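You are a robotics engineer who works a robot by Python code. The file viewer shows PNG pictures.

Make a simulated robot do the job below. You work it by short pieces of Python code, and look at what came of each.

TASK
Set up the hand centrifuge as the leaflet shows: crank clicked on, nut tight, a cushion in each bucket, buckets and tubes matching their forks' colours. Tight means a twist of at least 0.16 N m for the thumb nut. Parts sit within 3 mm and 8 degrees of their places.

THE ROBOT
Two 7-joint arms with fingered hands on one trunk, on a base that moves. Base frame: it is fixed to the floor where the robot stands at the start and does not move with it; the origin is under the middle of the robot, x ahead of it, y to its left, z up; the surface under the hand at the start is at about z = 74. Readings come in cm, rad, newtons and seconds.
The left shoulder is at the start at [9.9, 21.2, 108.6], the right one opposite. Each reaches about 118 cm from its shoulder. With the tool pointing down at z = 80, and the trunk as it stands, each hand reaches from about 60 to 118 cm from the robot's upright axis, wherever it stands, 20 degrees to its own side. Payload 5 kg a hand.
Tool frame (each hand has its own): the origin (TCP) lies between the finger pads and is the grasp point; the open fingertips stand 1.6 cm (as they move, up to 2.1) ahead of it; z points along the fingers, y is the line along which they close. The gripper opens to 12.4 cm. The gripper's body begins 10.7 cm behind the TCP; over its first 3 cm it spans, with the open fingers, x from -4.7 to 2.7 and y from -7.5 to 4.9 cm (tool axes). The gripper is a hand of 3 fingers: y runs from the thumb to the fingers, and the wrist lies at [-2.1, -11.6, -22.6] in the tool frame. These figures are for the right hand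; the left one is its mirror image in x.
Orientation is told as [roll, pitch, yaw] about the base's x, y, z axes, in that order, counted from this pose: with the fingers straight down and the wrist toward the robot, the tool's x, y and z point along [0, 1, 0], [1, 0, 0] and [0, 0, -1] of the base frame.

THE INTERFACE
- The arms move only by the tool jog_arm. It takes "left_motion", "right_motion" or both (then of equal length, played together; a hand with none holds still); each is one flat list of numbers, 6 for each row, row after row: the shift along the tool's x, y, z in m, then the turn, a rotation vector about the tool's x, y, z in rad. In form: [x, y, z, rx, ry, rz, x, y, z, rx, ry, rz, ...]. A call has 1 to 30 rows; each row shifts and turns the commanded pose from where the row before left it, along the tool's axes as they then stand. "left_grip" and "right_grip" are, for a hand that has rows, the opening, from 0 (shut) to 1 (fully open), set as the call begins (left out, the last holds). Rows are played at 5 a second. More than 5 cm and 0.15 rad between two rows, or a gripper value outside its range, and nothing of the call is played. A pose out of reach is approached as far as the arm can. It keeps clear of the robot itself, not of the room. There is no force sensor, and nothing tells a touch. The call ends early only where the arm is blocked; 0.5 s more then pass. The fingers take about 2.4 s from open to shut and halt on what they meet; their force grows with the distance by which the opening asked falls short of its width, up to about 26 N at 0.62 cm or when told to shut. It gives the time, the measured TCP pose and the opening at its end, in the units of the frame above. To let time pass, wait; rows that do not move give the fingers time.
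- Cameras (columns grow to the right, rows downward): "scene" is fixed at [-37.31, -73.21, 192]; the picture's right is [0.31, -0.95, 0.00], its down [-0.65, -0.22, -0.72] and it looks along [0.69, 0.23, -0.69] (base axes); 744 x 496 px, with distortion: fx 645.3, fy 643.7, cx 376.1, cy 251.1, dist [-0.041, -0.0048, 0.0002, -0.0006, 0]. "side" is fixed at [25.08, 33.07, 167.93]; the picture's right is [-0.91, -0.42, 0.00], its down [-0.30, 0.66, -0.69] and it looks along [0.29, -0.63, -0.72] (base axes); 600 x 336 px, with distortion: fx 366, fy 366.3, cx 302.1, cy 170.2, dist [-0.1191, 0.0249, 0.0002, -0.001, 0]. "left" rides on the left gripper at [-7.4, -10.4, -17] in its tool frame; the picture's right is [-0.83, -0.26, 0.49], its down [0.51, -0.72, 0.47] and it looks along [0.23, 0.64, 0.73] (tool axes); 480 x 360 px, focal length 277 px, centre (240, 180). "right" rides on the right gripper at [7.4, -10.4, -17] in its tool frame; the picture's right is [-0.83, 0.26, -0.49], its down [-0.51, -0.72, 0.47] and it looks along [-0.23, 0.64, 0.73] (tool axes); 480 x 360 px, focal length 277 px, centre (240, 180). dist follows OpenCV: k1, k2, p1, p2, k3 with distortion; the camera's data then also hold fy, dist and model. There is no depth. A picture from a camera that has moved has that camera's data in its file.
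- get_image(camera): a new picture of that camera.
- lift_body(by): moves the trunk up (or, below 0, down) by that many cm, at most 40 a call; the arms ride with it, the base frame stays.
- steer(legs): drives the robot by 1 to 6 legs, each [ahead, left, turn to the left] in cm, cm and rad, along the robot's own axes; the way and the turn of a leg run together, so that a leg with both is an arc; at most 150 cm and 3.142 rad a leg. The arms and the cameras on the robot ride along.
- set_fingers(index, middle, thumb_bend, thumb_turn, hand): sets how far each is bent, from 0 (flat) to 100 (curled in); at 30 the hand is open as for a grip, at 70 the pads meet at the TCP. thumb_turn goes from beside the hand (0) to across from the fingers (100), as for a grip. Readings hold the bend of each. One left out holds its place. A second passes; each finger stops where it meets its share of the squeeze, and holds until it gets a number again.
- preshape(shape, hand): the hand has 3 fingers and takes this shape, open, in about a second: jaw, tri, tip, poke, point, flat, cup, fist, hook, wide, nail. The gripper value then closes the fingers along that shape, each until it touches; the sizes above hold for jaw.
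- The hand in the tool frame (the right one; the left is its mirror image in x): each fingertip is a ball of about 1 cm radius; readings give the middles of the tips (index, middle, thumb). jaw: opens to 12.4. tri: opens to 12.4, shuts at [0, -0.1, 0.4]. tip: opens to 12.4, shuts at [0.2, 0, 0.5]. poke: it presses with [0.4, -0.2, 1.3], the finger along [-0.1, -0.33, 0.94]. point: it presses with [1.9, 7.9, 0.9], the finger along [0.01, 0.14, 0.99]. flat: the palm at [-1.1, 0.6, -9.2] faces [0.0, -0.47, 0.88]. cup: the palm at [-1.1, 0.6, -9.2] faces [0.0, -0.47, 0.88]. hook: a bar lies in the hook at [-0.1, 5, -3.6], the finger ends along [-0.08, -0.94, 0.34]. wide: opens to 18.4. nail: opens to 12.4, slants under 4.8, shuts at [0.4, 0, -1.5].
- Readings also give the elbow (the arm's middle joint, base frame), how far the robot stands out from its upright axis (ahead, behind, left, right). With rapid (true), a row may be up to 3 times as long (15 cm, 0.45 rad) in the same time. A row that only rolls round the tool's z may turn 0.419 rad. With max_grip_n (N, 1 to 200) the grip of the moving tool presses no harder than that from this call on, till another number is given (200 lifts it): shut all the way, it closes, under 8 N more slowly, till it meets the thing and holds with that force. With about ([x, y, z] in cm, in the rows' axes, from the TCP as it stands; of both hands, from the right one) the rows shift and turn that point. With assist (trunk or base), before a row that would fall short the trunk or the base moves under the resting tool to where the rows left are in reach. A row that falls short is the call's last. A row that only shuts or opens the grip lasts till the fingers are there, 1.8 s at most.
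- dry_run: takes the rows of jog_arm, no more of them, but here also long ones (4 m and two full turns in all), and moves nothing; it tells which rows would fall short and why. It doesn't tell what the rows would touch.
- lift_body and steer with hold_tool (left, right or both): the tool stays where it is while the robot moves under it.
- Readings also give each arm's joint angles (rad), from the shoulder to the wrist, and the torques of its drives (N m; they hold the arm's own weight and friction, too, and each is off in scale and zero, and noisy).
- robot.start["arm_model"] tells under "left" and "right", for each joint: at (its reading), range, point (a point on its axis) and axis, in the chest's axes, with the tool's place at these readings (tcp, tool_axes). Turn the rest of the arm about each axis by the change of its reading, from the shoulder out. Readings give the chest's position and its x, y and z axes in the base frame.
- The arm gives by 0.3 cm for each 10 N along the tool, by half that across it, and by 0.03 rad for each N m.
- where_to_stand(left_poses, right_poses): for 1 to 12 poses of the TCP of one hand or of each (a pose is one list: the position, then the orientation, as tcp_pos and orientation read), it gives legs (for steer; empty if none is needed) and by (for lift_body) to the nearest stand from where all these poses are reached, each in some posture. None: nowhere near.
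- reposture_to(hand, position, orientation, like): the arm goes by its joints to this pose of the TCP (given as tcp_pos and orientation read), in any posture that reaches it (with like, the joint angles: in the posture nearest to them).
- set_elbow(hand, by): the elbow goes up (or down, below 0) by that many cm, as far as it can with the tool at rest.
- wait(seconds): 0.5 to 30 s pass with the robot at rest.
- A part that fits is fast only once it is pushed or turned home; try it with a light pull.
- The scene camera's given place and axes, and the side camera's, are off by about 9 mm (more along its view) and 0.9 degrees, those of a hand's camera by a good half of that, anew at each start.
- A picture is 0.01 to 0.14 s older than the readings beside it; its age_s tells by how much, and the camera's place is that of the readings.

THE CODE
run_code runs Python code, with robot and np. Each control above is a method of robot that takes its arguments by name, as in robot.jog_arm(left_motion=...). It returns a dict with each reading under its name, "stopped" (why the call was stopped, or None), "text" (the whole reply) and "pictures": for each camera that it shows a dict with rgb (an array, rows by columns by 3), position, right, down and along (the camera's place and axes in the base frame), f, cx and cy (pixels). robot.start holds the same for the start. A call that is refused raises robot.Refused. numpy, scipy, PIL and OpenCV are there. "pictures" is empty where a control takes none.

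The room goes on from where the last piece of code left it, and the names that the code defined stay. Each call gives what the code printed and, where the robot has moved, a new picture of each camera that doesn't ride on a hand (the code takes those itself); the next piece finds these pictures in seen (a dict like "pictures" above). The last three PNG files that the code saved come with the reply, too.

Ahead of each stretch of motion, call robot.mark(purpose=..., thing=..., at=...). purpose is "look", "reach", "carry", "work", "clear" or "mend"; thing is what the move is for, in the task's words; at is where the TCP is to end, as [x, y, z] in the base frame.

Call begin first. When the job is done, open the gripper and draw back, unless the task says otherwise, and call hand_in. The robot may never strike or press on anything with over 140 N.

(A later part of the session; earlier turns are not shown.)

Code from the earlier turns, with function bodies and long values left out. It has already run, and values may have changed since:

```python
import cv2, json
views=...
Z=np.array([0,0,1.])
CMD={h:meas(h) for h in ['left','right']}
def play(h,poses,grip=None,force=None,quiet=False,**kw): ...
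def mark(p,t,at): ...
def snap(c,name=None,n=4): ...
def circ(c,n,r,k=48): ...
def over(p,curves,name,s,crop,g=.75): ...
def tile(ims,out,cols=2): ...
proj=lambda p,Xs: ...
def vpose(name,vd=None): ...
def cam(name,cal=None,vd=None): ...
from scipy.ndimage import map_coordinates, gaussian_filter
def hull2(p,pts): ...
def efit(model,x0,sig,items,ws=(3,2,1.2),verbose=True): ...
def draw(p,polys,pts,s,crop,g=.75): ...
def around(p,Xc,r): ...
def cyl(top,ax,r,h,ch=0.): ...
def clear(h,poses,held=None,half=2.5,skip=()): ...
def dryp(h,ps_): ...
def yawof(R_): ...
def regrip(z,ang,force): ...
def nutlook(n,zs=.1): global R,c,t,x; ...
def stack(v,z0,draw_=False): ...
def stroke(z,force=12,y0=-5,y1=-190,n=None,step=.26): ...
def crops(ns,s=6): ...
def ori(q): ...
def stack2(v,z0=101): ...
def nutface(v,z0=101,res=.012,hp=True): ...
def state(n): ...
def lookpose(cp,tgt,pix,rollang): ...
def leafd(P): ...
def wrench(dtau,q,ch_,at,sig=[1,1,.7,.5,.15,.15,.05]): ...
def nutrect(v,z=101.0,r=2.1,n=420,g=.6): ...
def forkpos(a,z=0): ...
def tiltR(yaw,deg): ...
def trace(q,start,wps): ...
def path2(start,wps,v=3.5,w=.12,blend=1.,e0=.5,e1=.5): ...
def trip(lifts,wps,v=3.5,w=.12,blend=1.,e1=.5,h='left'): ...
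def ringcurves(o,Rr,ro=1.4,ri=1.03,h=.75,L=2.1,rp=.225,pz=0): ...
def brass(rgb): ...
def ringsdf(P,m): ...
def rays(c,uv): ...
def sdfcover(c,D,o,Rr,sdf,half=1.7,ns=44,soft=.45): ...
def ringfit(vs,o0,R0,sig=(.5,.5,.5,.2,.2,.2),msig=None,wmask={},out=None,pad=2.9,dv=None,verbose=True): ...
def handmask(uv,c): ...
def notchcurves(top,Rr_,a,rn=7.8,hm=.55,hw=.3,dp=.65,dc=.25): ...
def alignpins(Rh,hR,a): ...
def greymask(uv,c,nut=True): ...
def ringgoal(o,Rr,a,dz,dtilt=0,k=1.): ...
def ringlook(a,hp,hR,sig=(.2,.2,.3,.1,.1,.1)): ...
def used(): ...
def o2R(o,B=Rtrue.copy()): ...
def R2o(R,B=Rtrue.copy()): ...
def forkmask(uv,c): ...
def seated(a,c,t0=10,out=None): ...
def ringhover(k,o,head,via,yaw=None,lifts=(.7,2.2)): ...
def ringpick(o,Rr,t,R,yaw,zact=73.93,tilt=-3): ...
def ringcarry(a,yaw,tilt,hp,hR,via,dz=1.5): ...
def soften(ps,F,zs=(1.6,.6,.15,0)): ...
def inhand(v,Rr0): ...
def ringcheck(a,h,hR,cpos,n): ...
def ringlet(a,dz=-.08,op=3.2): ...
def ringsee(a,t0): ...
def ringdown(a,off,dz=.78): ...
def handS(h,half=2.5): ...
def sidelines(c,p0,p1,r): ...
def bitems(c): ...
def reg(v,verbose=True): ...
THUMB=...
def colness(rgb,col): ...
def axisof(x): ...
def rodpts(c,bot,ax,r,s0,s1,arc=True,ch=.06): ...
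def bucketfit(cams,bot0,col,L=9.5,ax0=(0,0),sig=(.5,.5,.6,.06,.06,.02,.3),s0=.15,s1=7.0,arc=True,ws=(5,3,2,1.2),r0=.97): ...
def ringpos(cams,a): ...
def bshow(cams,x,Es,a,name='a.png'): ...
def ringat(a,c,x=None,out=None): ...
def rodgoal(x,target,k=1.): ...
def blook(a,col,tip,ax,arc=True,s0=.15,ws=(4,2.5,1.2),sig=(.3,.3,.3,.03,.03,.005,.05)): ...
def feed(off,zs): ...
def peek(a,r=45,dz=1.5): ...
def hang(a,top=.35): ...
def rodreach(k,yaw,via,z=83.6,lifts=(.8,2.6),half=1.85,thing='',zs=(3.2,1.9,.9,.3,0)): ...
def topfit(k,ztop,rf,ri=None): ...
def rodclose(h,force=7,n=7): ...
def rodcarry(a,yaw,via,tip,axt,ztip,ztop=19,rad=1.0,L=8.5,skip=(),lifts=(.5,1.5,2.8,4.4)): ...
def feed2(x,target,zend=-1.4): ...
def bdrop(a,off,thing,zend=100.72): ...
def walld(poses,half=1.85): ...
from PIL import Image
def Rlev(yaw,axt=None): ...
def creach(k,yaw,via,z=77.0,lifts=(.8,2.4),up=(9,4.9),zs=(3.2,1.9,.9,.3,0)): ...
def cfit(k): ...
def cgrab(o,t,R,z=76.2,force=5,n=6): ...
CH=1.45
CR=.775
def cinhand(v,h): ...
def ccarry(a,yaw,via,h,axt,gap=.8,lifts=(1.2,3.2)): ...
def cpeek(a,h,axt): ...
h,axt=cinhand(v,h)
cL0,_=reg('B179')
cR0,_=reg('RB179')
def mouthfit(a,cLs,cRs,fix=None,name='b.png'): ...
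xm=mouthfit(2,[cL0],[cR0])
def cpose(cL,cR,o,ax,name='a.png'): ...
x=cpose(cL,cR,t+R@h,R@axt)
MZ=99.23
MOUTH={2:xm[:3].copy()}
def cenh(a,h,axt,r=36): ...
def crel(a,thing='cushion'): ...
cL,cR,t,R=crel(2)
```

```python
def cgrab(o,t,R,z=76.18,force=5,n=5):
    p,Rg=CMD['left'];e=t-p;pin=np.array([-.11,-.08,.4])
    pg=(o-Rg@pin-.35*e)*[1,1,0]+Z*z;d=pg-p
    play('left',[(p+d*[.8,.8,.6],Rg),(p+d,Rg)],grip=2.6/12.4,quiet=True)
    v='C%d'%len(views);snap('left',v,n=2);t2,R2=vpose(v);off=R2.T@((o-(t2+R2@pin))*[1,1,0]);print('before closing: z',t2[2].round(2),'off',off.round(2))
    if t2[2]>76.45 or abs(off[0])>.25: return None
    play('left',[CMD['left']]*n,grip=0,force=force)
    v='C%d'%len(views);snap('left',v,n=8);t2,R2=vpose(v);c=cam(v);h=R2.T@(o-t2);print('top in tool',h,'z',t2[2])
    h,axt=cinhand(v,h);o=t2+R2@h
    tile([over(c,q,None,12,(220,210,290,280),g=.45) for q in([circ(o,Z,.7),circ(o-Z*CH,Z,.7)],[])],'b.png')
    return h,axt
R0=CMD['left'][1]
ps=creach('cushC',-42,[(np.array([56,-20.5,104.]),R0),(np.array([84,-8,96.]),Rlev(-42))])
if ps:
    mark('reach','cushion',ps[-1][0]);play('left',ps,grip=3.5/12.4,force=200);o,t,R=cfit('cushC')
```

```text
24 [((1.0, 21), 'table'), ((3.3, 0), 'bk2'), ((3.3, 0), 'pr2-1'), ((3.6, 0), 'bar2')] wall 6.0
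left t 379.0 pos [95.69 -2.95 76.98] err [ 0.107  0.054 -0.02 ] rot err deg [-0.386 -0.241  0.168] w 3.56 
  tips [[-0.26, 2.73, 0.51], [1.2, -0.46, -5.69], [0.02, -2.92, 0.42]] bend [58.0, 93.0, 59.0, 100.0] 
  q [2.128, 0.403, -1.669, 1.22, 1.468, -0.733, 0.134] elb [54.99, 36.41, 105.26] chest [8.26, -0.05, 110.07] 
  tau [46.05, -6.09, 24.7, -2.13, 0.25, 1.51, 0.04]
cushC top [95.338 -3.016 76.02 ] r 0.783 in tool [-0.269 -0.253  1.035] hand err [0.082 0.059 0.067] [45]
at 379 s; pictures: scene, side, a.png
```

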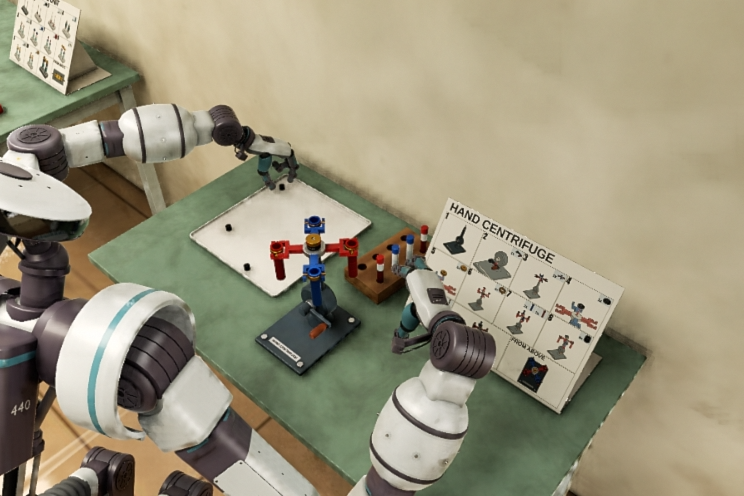

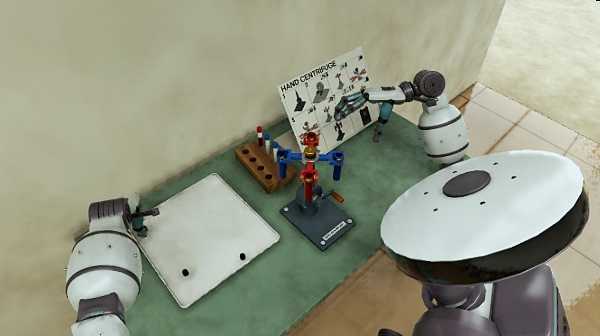

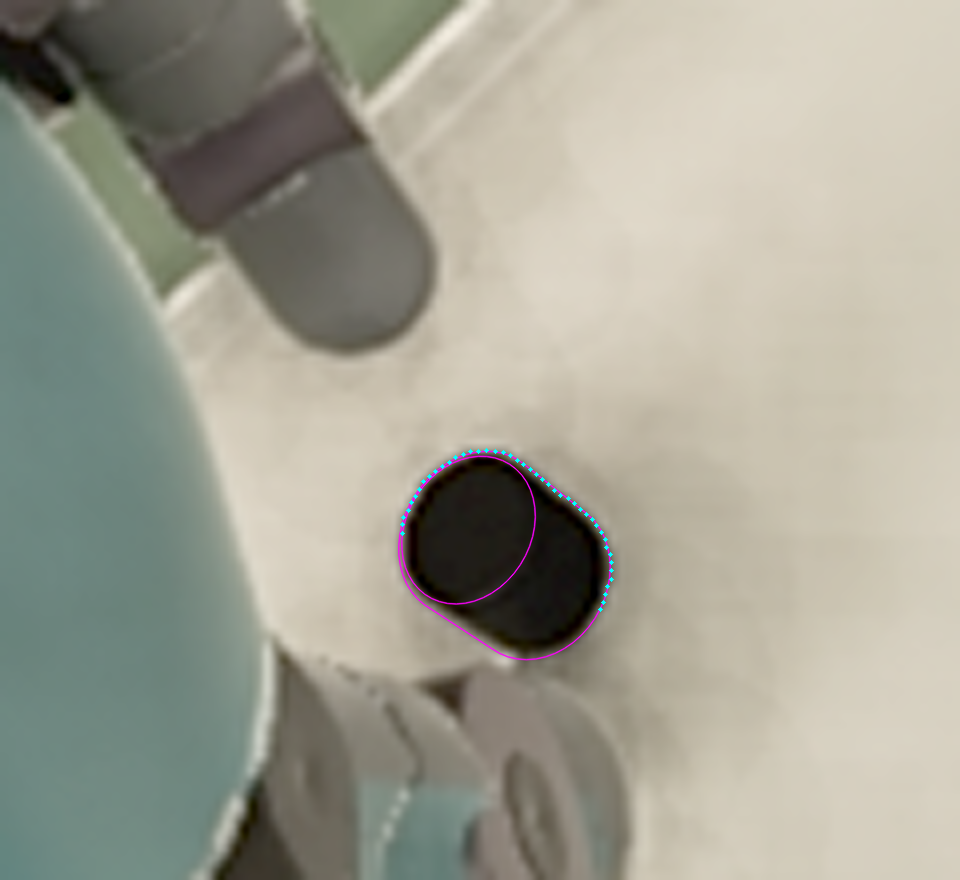

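```python
g=cgrab(o,t,R,z=76.24)
if g: h,axt=g
```

```text
before closing: z 76.27 off [-0.    0.02  0.  ]
left t 382.0 pos [95.42 -3.   76.31] err [-0.008 -0.004  0.07 ] rot err deg [-0.386 -0.241  0.168] w 0.78 
  tips [[-0.23, 1.46, 0.67], [1.36, -0.44, -6.81], [-0.04, -1.6, 0.46]] bend [65.0, 99.0, 67.0, 100.0] 
  q [2.119, 0.405, -1.67, 1.222, 1.456, -0.726, 0.141] elb [55.04, 36.43, 104.56] chest [8.26, -0.05, 110.07] 
  tau [46.1, -5.69, 24.24, -0.54, 0.39, 1.18, 0.16]
top in tool [-0.107 -0.062  0.254] z 76.27693202636021
top in tool [-0.141 -0.117  0.253] 38
at 382 s; pictures: scene, side, b.png
```

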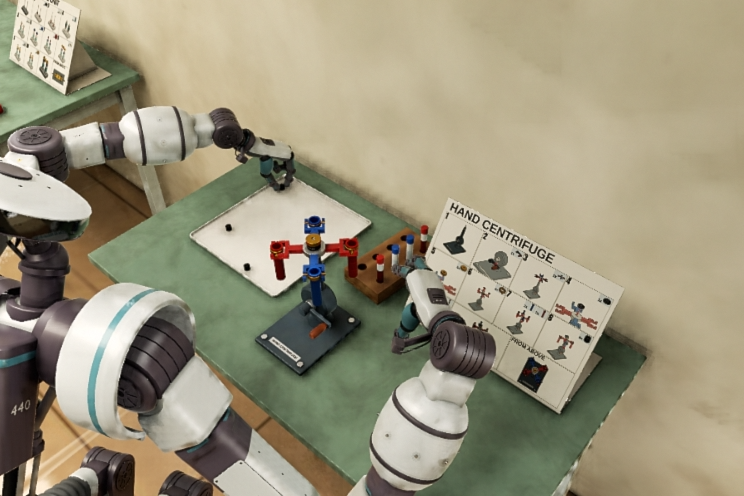

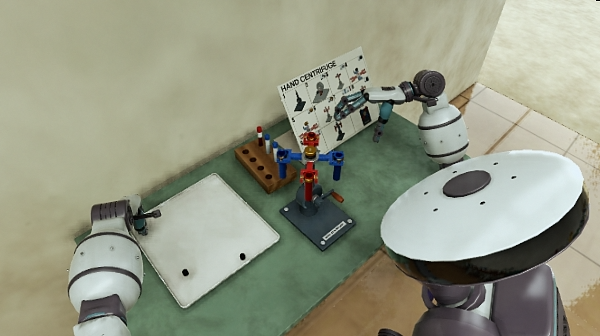

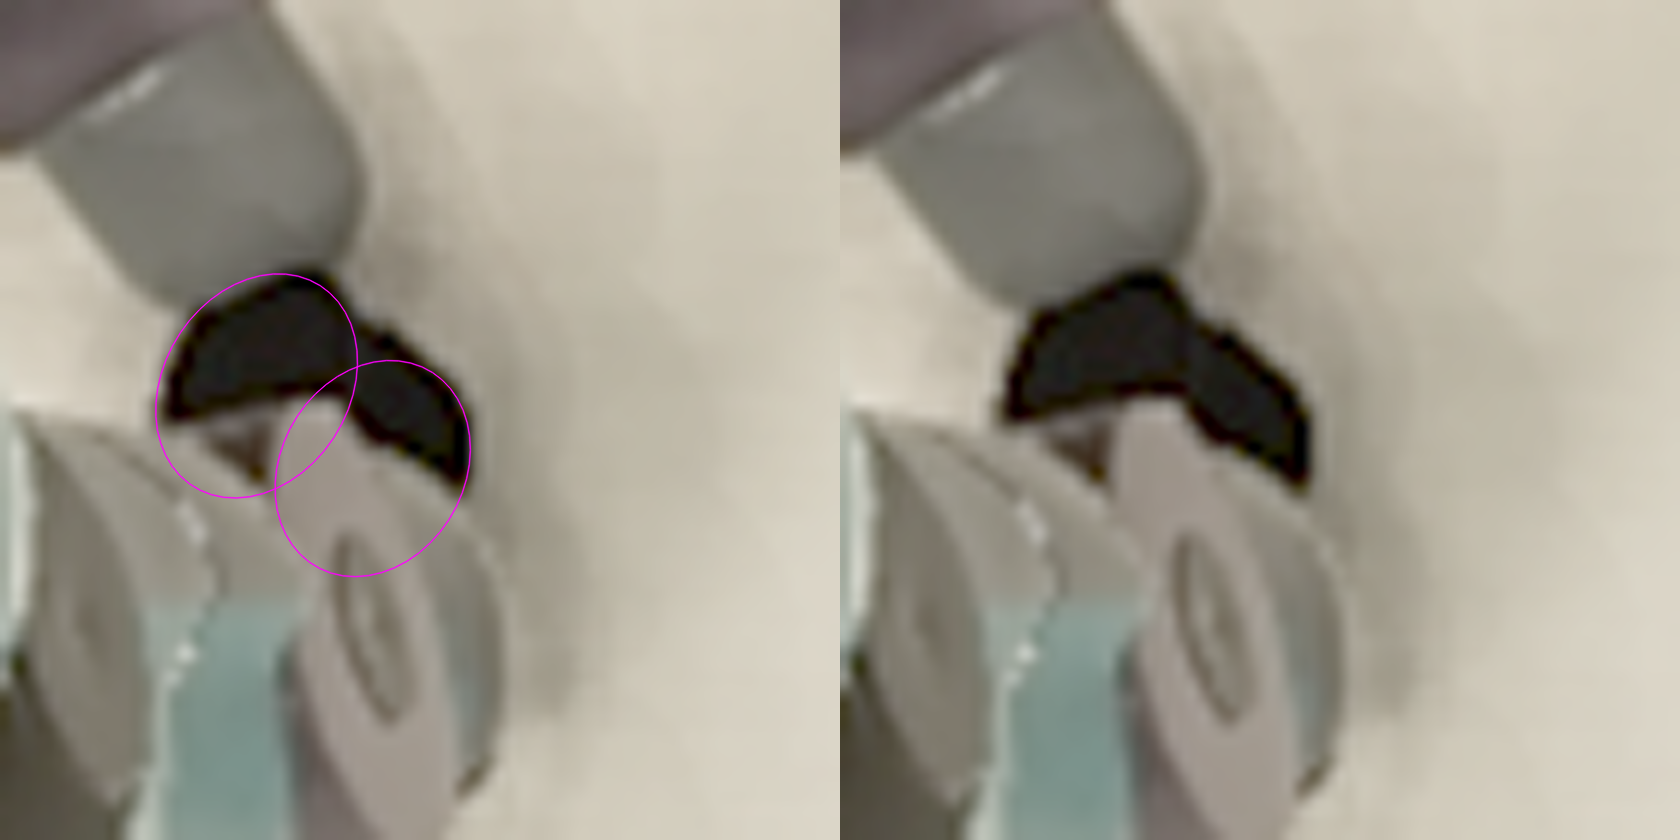

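```python
allims=[]
for a in (0,1,3):
    vs=[v for v in views if v.startswith('B') and views[v][0]=='left' and np.linalg.norm(views[v][2][0]-forkpos(a,100.75))<.7]
    print(a,vs)
    cl=[reg(vs[-1],False)[0]]+([reg('B191',False)[0]] if a!=1 else [])
    xm=mouthfit(a,cl,[reg('RB191',False)[0]],name='b.png');MOUTH[a]=xm[:3].copy()
    allims.append(np.array(Image.open('b.png').resize((900,900 if a!=1 else 450))))
tile(allims,'a.png')
print(MOUTH)
```

```text
0 ['B156', 'B158']
fit [ 55.26  -38.97   99.259   0.858   1.39    0.47 ] 
 sd [0.009 0.007 0.01  0.009 0.008 0.018] n [22, 55, 35, 71, 34] med res 0.20266547439853774
mouth off nominal [-0.037  0.001  0.059]
1 ['B165']
fit [ 59.66  -28.873  99.284   0.954   1.336   0.653] 
 sd [0.011 0.01  0.012 0.01  0.011 0.029] n [37, 58, 30] med res 0.11444484287046061
mouth off nominal [-0.044 -0.013  0.084]
3 ['B172']
fit [ 45.261 -34.602  99.264   0.86    1.387   0.495] 
 sd [0.006 0.007 0.009 0.005 0.006 0.017] n [26, 44, 43, 81, 48] med res 0.2147677595653458
mouth off nominal [ 0.076 -0.038  0.064]
{2: array([ 49.626, -24.496,  99.236]), 0: array([ 55.26 , -38.97 ,  99.259]), 1: array([ 59.66 , -28.873,  99.284]), 3: array([ 45.261, -34.602,  99.264])}
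at 382 s; pictures: b.png, a.png
```

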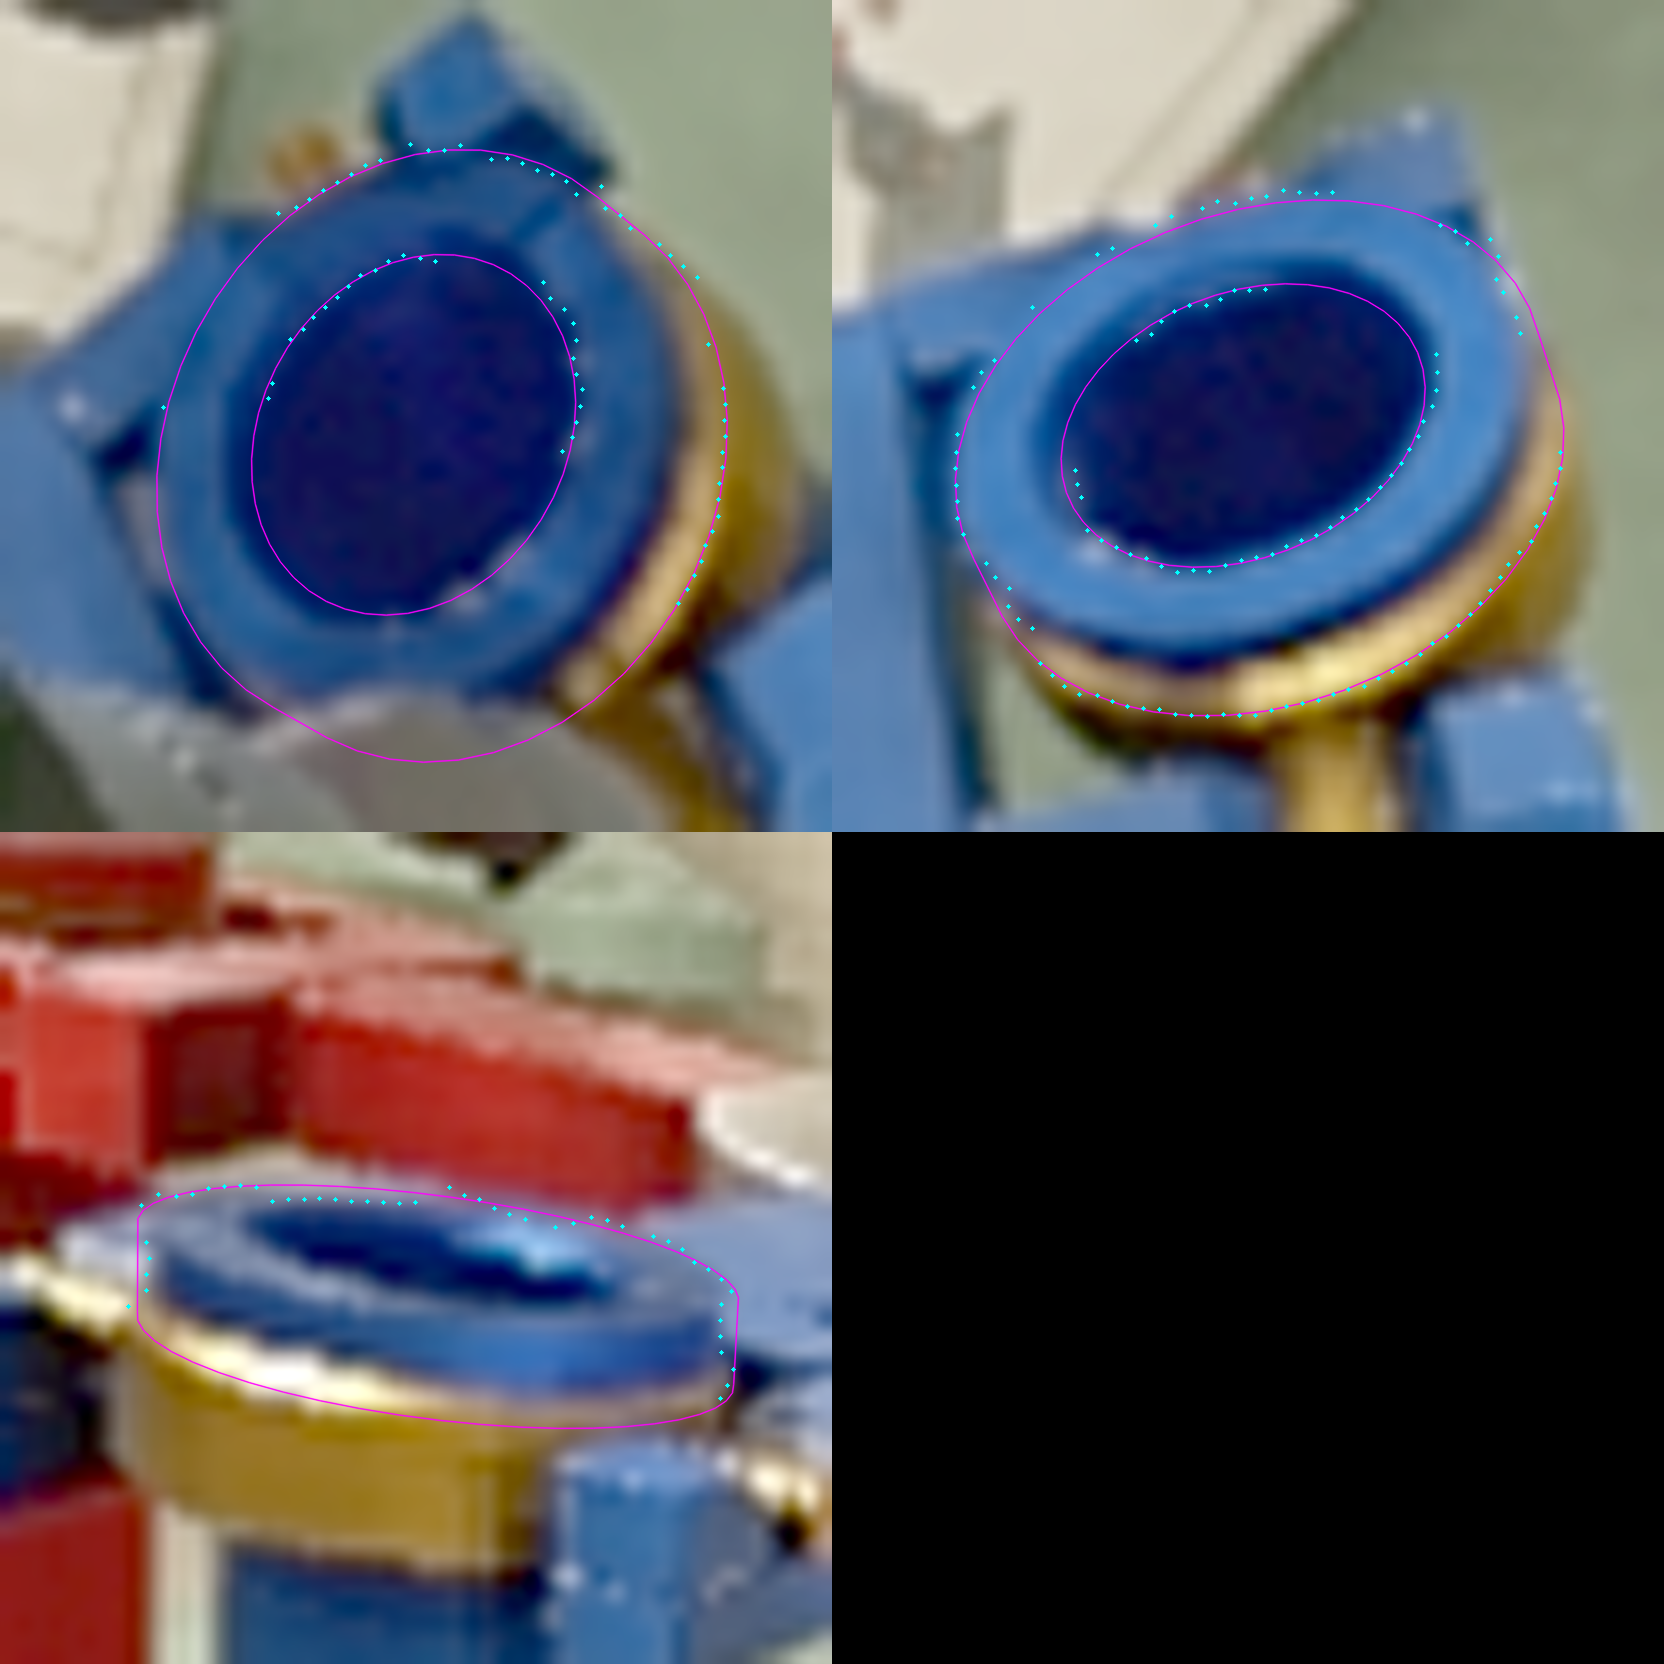

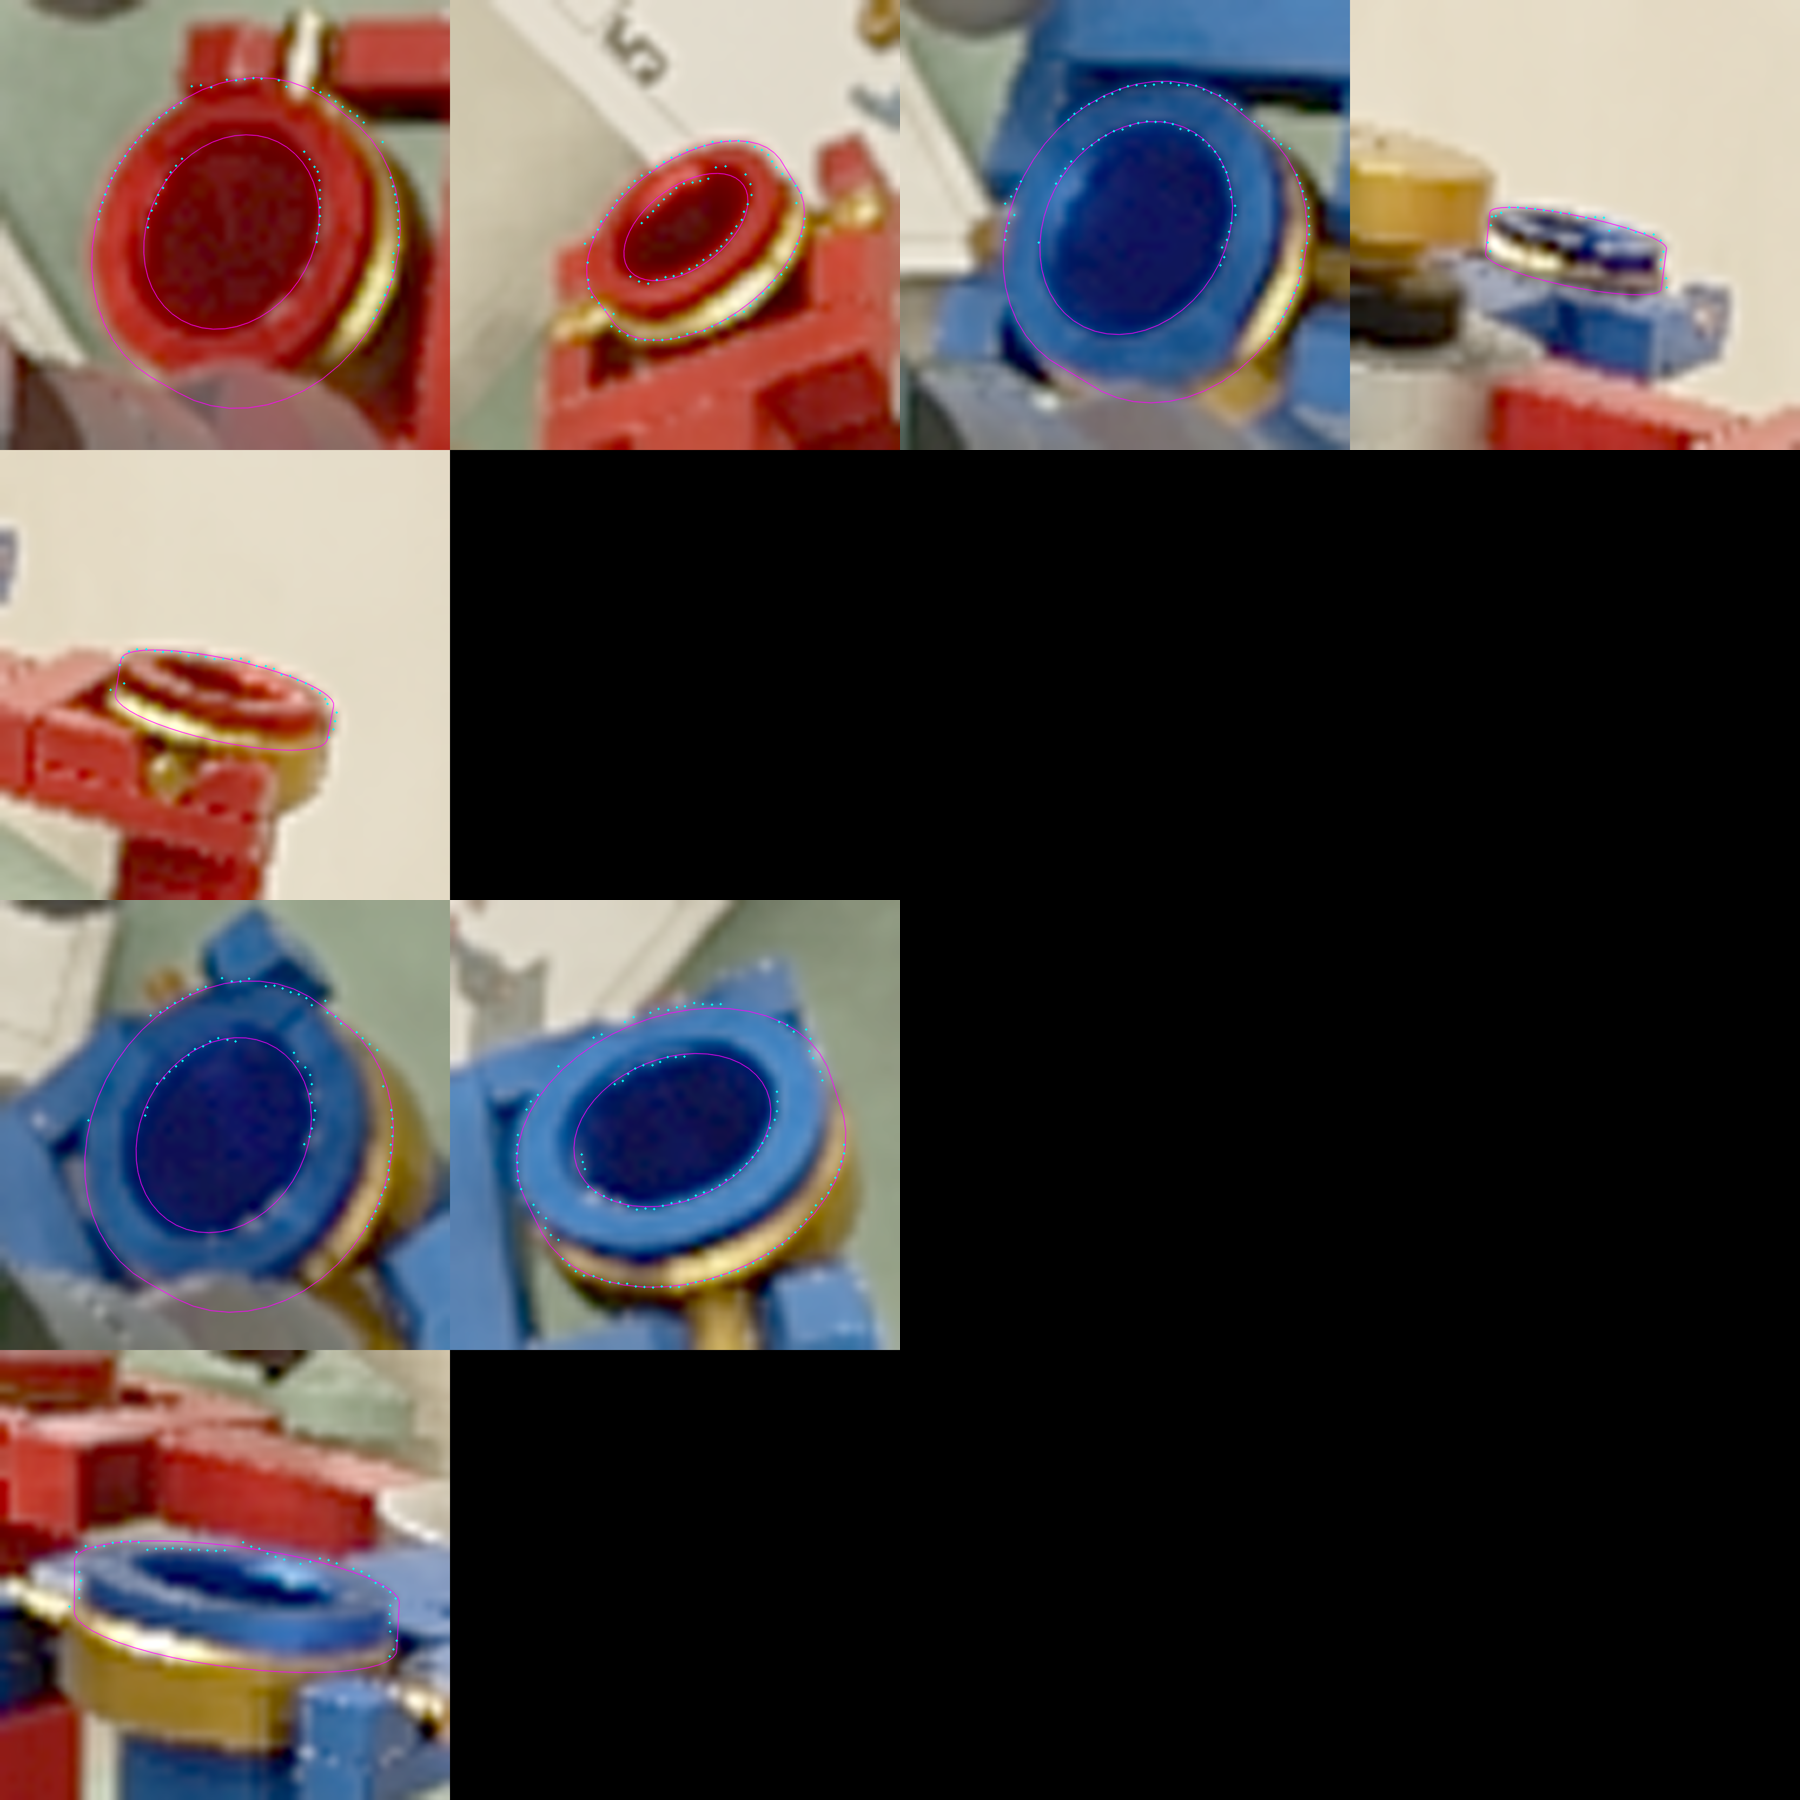

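```python
MZ=99.25
for a in MOUTH: MOUTH[a]=np.r_[(.75*MOUTH[a]+.25*forkpos(a,MZ))[:2],MZ]
def ccarry(a,yaw,via,h,axt,gap=.6,lifts=(.4,1.4,3.4)):
    p,Rg=CMD['left'];Rp=Rlev(yaw,axt);tp=MOUTH[a]+Z*(gap+CH-.06)-Rp@h+[.03,-.05,0]
    ps=trip(lifts,[(np.array(q,float),Rp if y is None else Rlev(y,axt)) for q,y in via]+[(tp+Z*2.6,Rp),(tp,Rp)],v=3.4,w=.11,e1=.3)
    ps=soften(ps,None,(1.1,.4,0))
    cl=clear('left',ps[len(lifts)+1:-3],held=[[*h[:2],h[2]+.7,.9]],half=.8);print(len(ps),[(c_[0],c_[1]) for c_ in cl[:4]])
    return ps if dryp('left',ps) and cl[0][0][0]>.8 else None
ps=ccarry(1,-57,[([90,-7,89],-44),([72,-20,103.5],-53),([63,-26.5,105],None)],h,axt)
if ps:
    mark('carry','cushion',ps[-1][0]-Z*.75);play('left',ps);cL,cR,t,R,d=cenh(1,h,axt)
    over(cL,[],'b.png',3,(0,0,480,360),g=.6)
```

```text
22 [((3.0, 14), ('held', 'bk1')), ((3.4, 14), ('hand', 'bk1')), ((3.6, 14), ('hand', 'pr11')), ((3.7, 14), ('held', 'pr11'))]
left t 386.8 pos [ 59.9  -28.86 101.81] err [0.024 0.069 0.311] rot err deg [-0.231  0.131  0.26 ] w 0.78 
  tips [[-0.23, 1.46, 0.67], [1.28, -0.33, -6.89], [-0.04, -1.6, 0.46]] bend [65.0, 99.0, 67.0, 100.0] 
  q [2.527, 0.206, -1.574, 1.864, 1.41, -1.007, 0.815] elb [55.05, 27.33, 123.57] chest [8.31, 0.02, 109.69] 
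  tau [34.14, -0.8, 24.89, -6.5, -0.23, 1.14, 0.21]
cushion bottom off mouth [0.049 0.021 0.638] hand err [0.005 0.135 0.234]
at 387 s; pictures: scene, side, a.png, b.png
```

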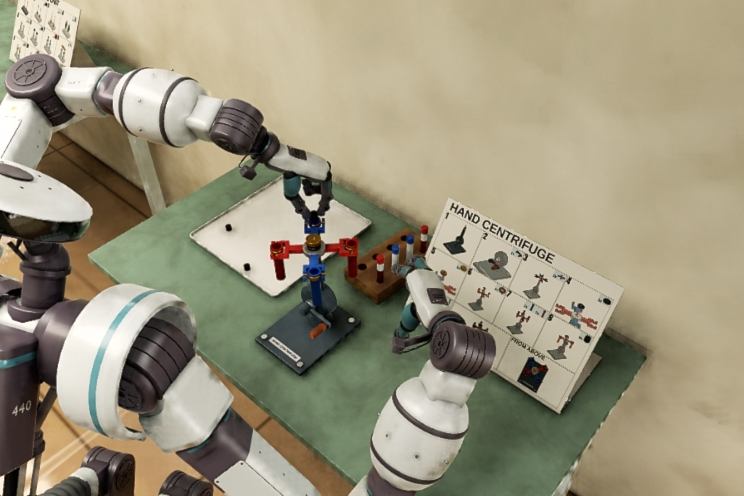

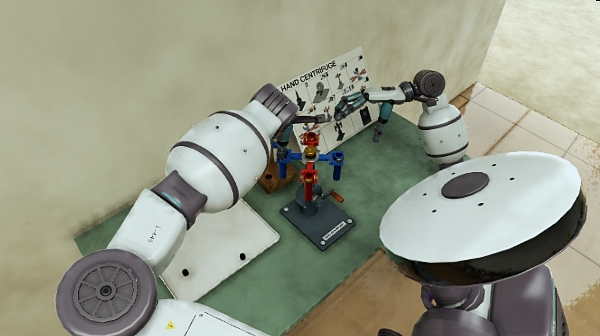

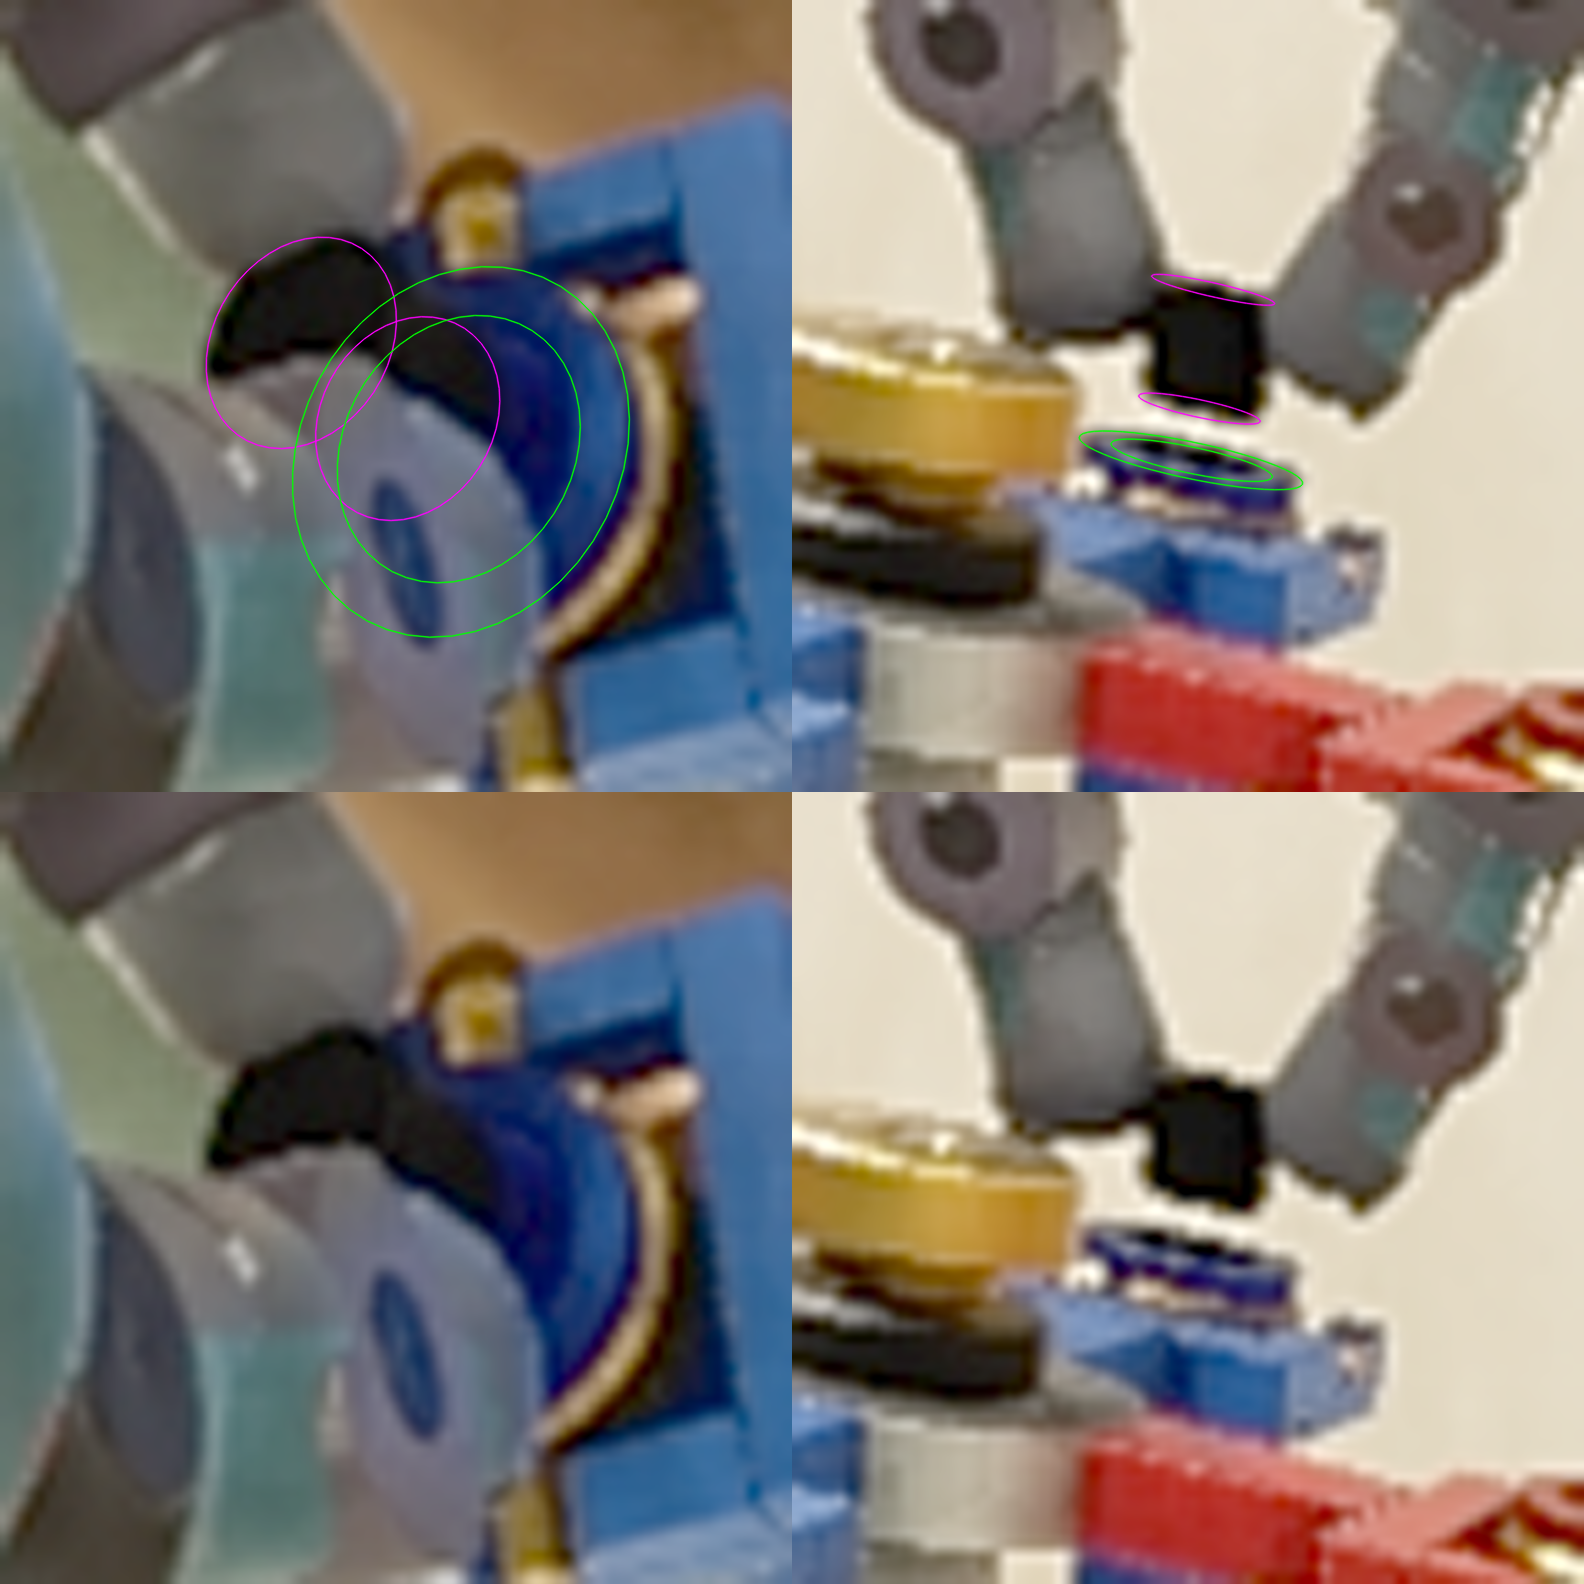

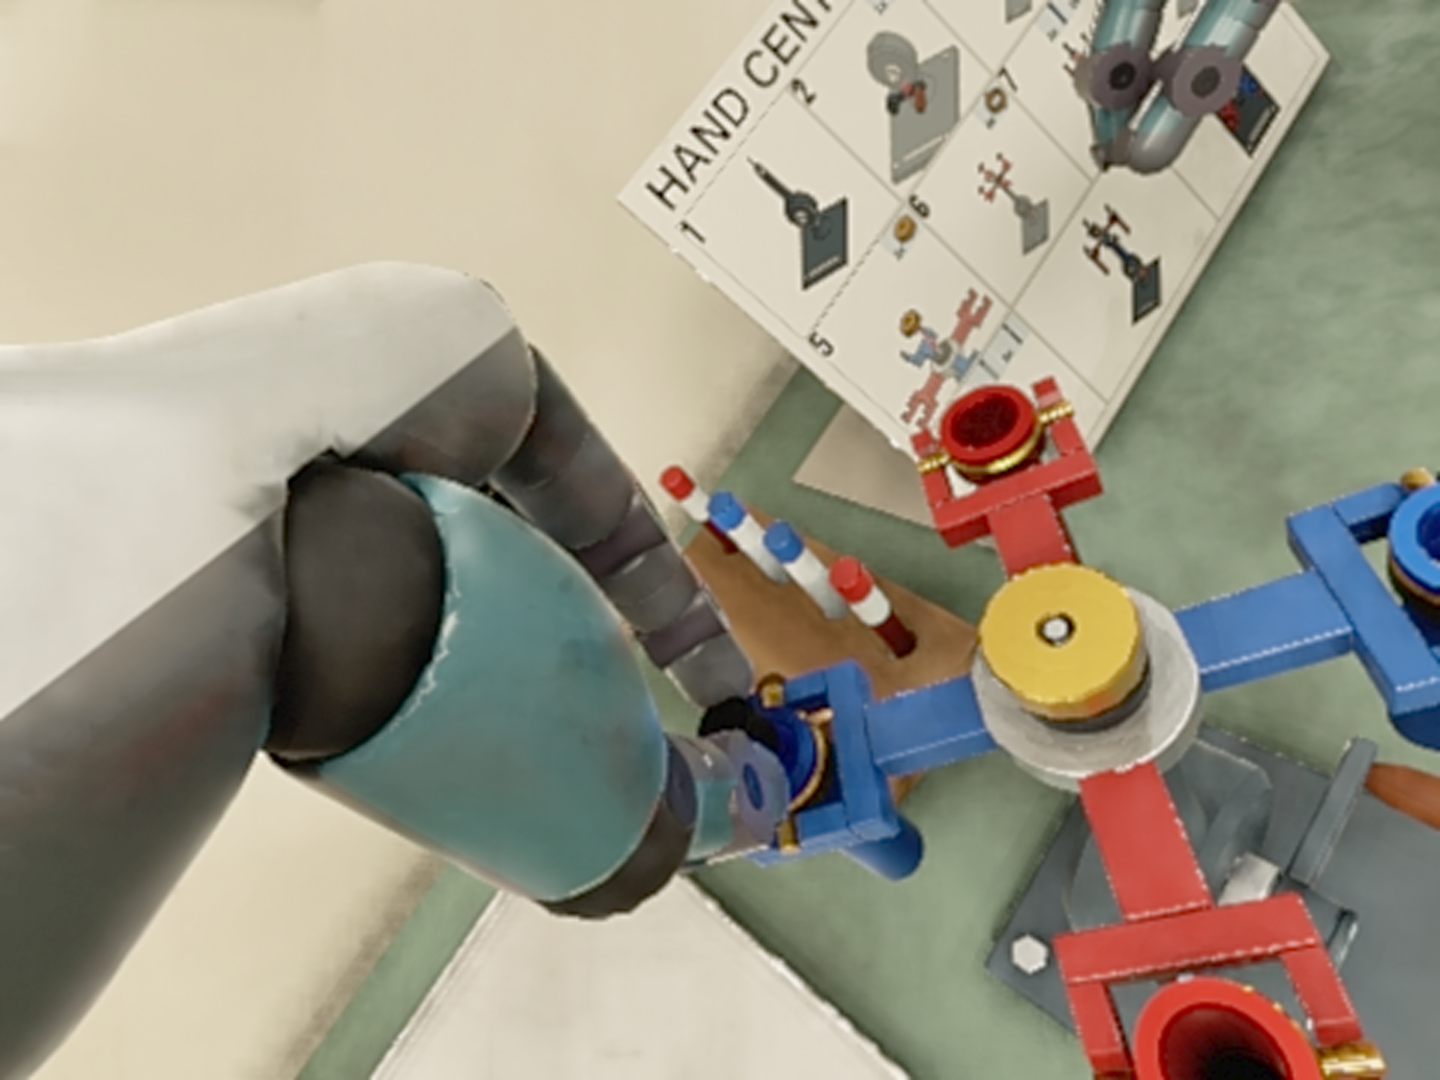

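```python
feed((.04,-.01),[.15,.42,.64,.76])
cL,cR,t,R,d=cenh(1,h,axt)
```

```text
left t 387.8 pos [ 59.89 -28.77 100.83] err [0.054 0.149 0.091] rot err deg [-0.231  0.131  0.26 ] w 0.83 
  tips [[-0.34, 1.46, 0.62], [1.28, -0.33, -6.89], [-0.08, -1.65, 0.36]] bend [65.0, 99.0, 67.0, 100.0] 
  q [2.517, 0.206, -1.58, 1.869, 1.393, -1.002, 0.822] elb [55.39, 27.34, 123.08] chest [8.3, 0.01, 109.69] 
  tau [34.29, -1.08, 26.18, -6.69, -0.32, 1.05, 0.21]
cushion bottom off mouth [ 0.035  0.015 -0.195] hand err [0.064 0.195 0.113]
at 388 s; pictures: scene, side, a.png
```

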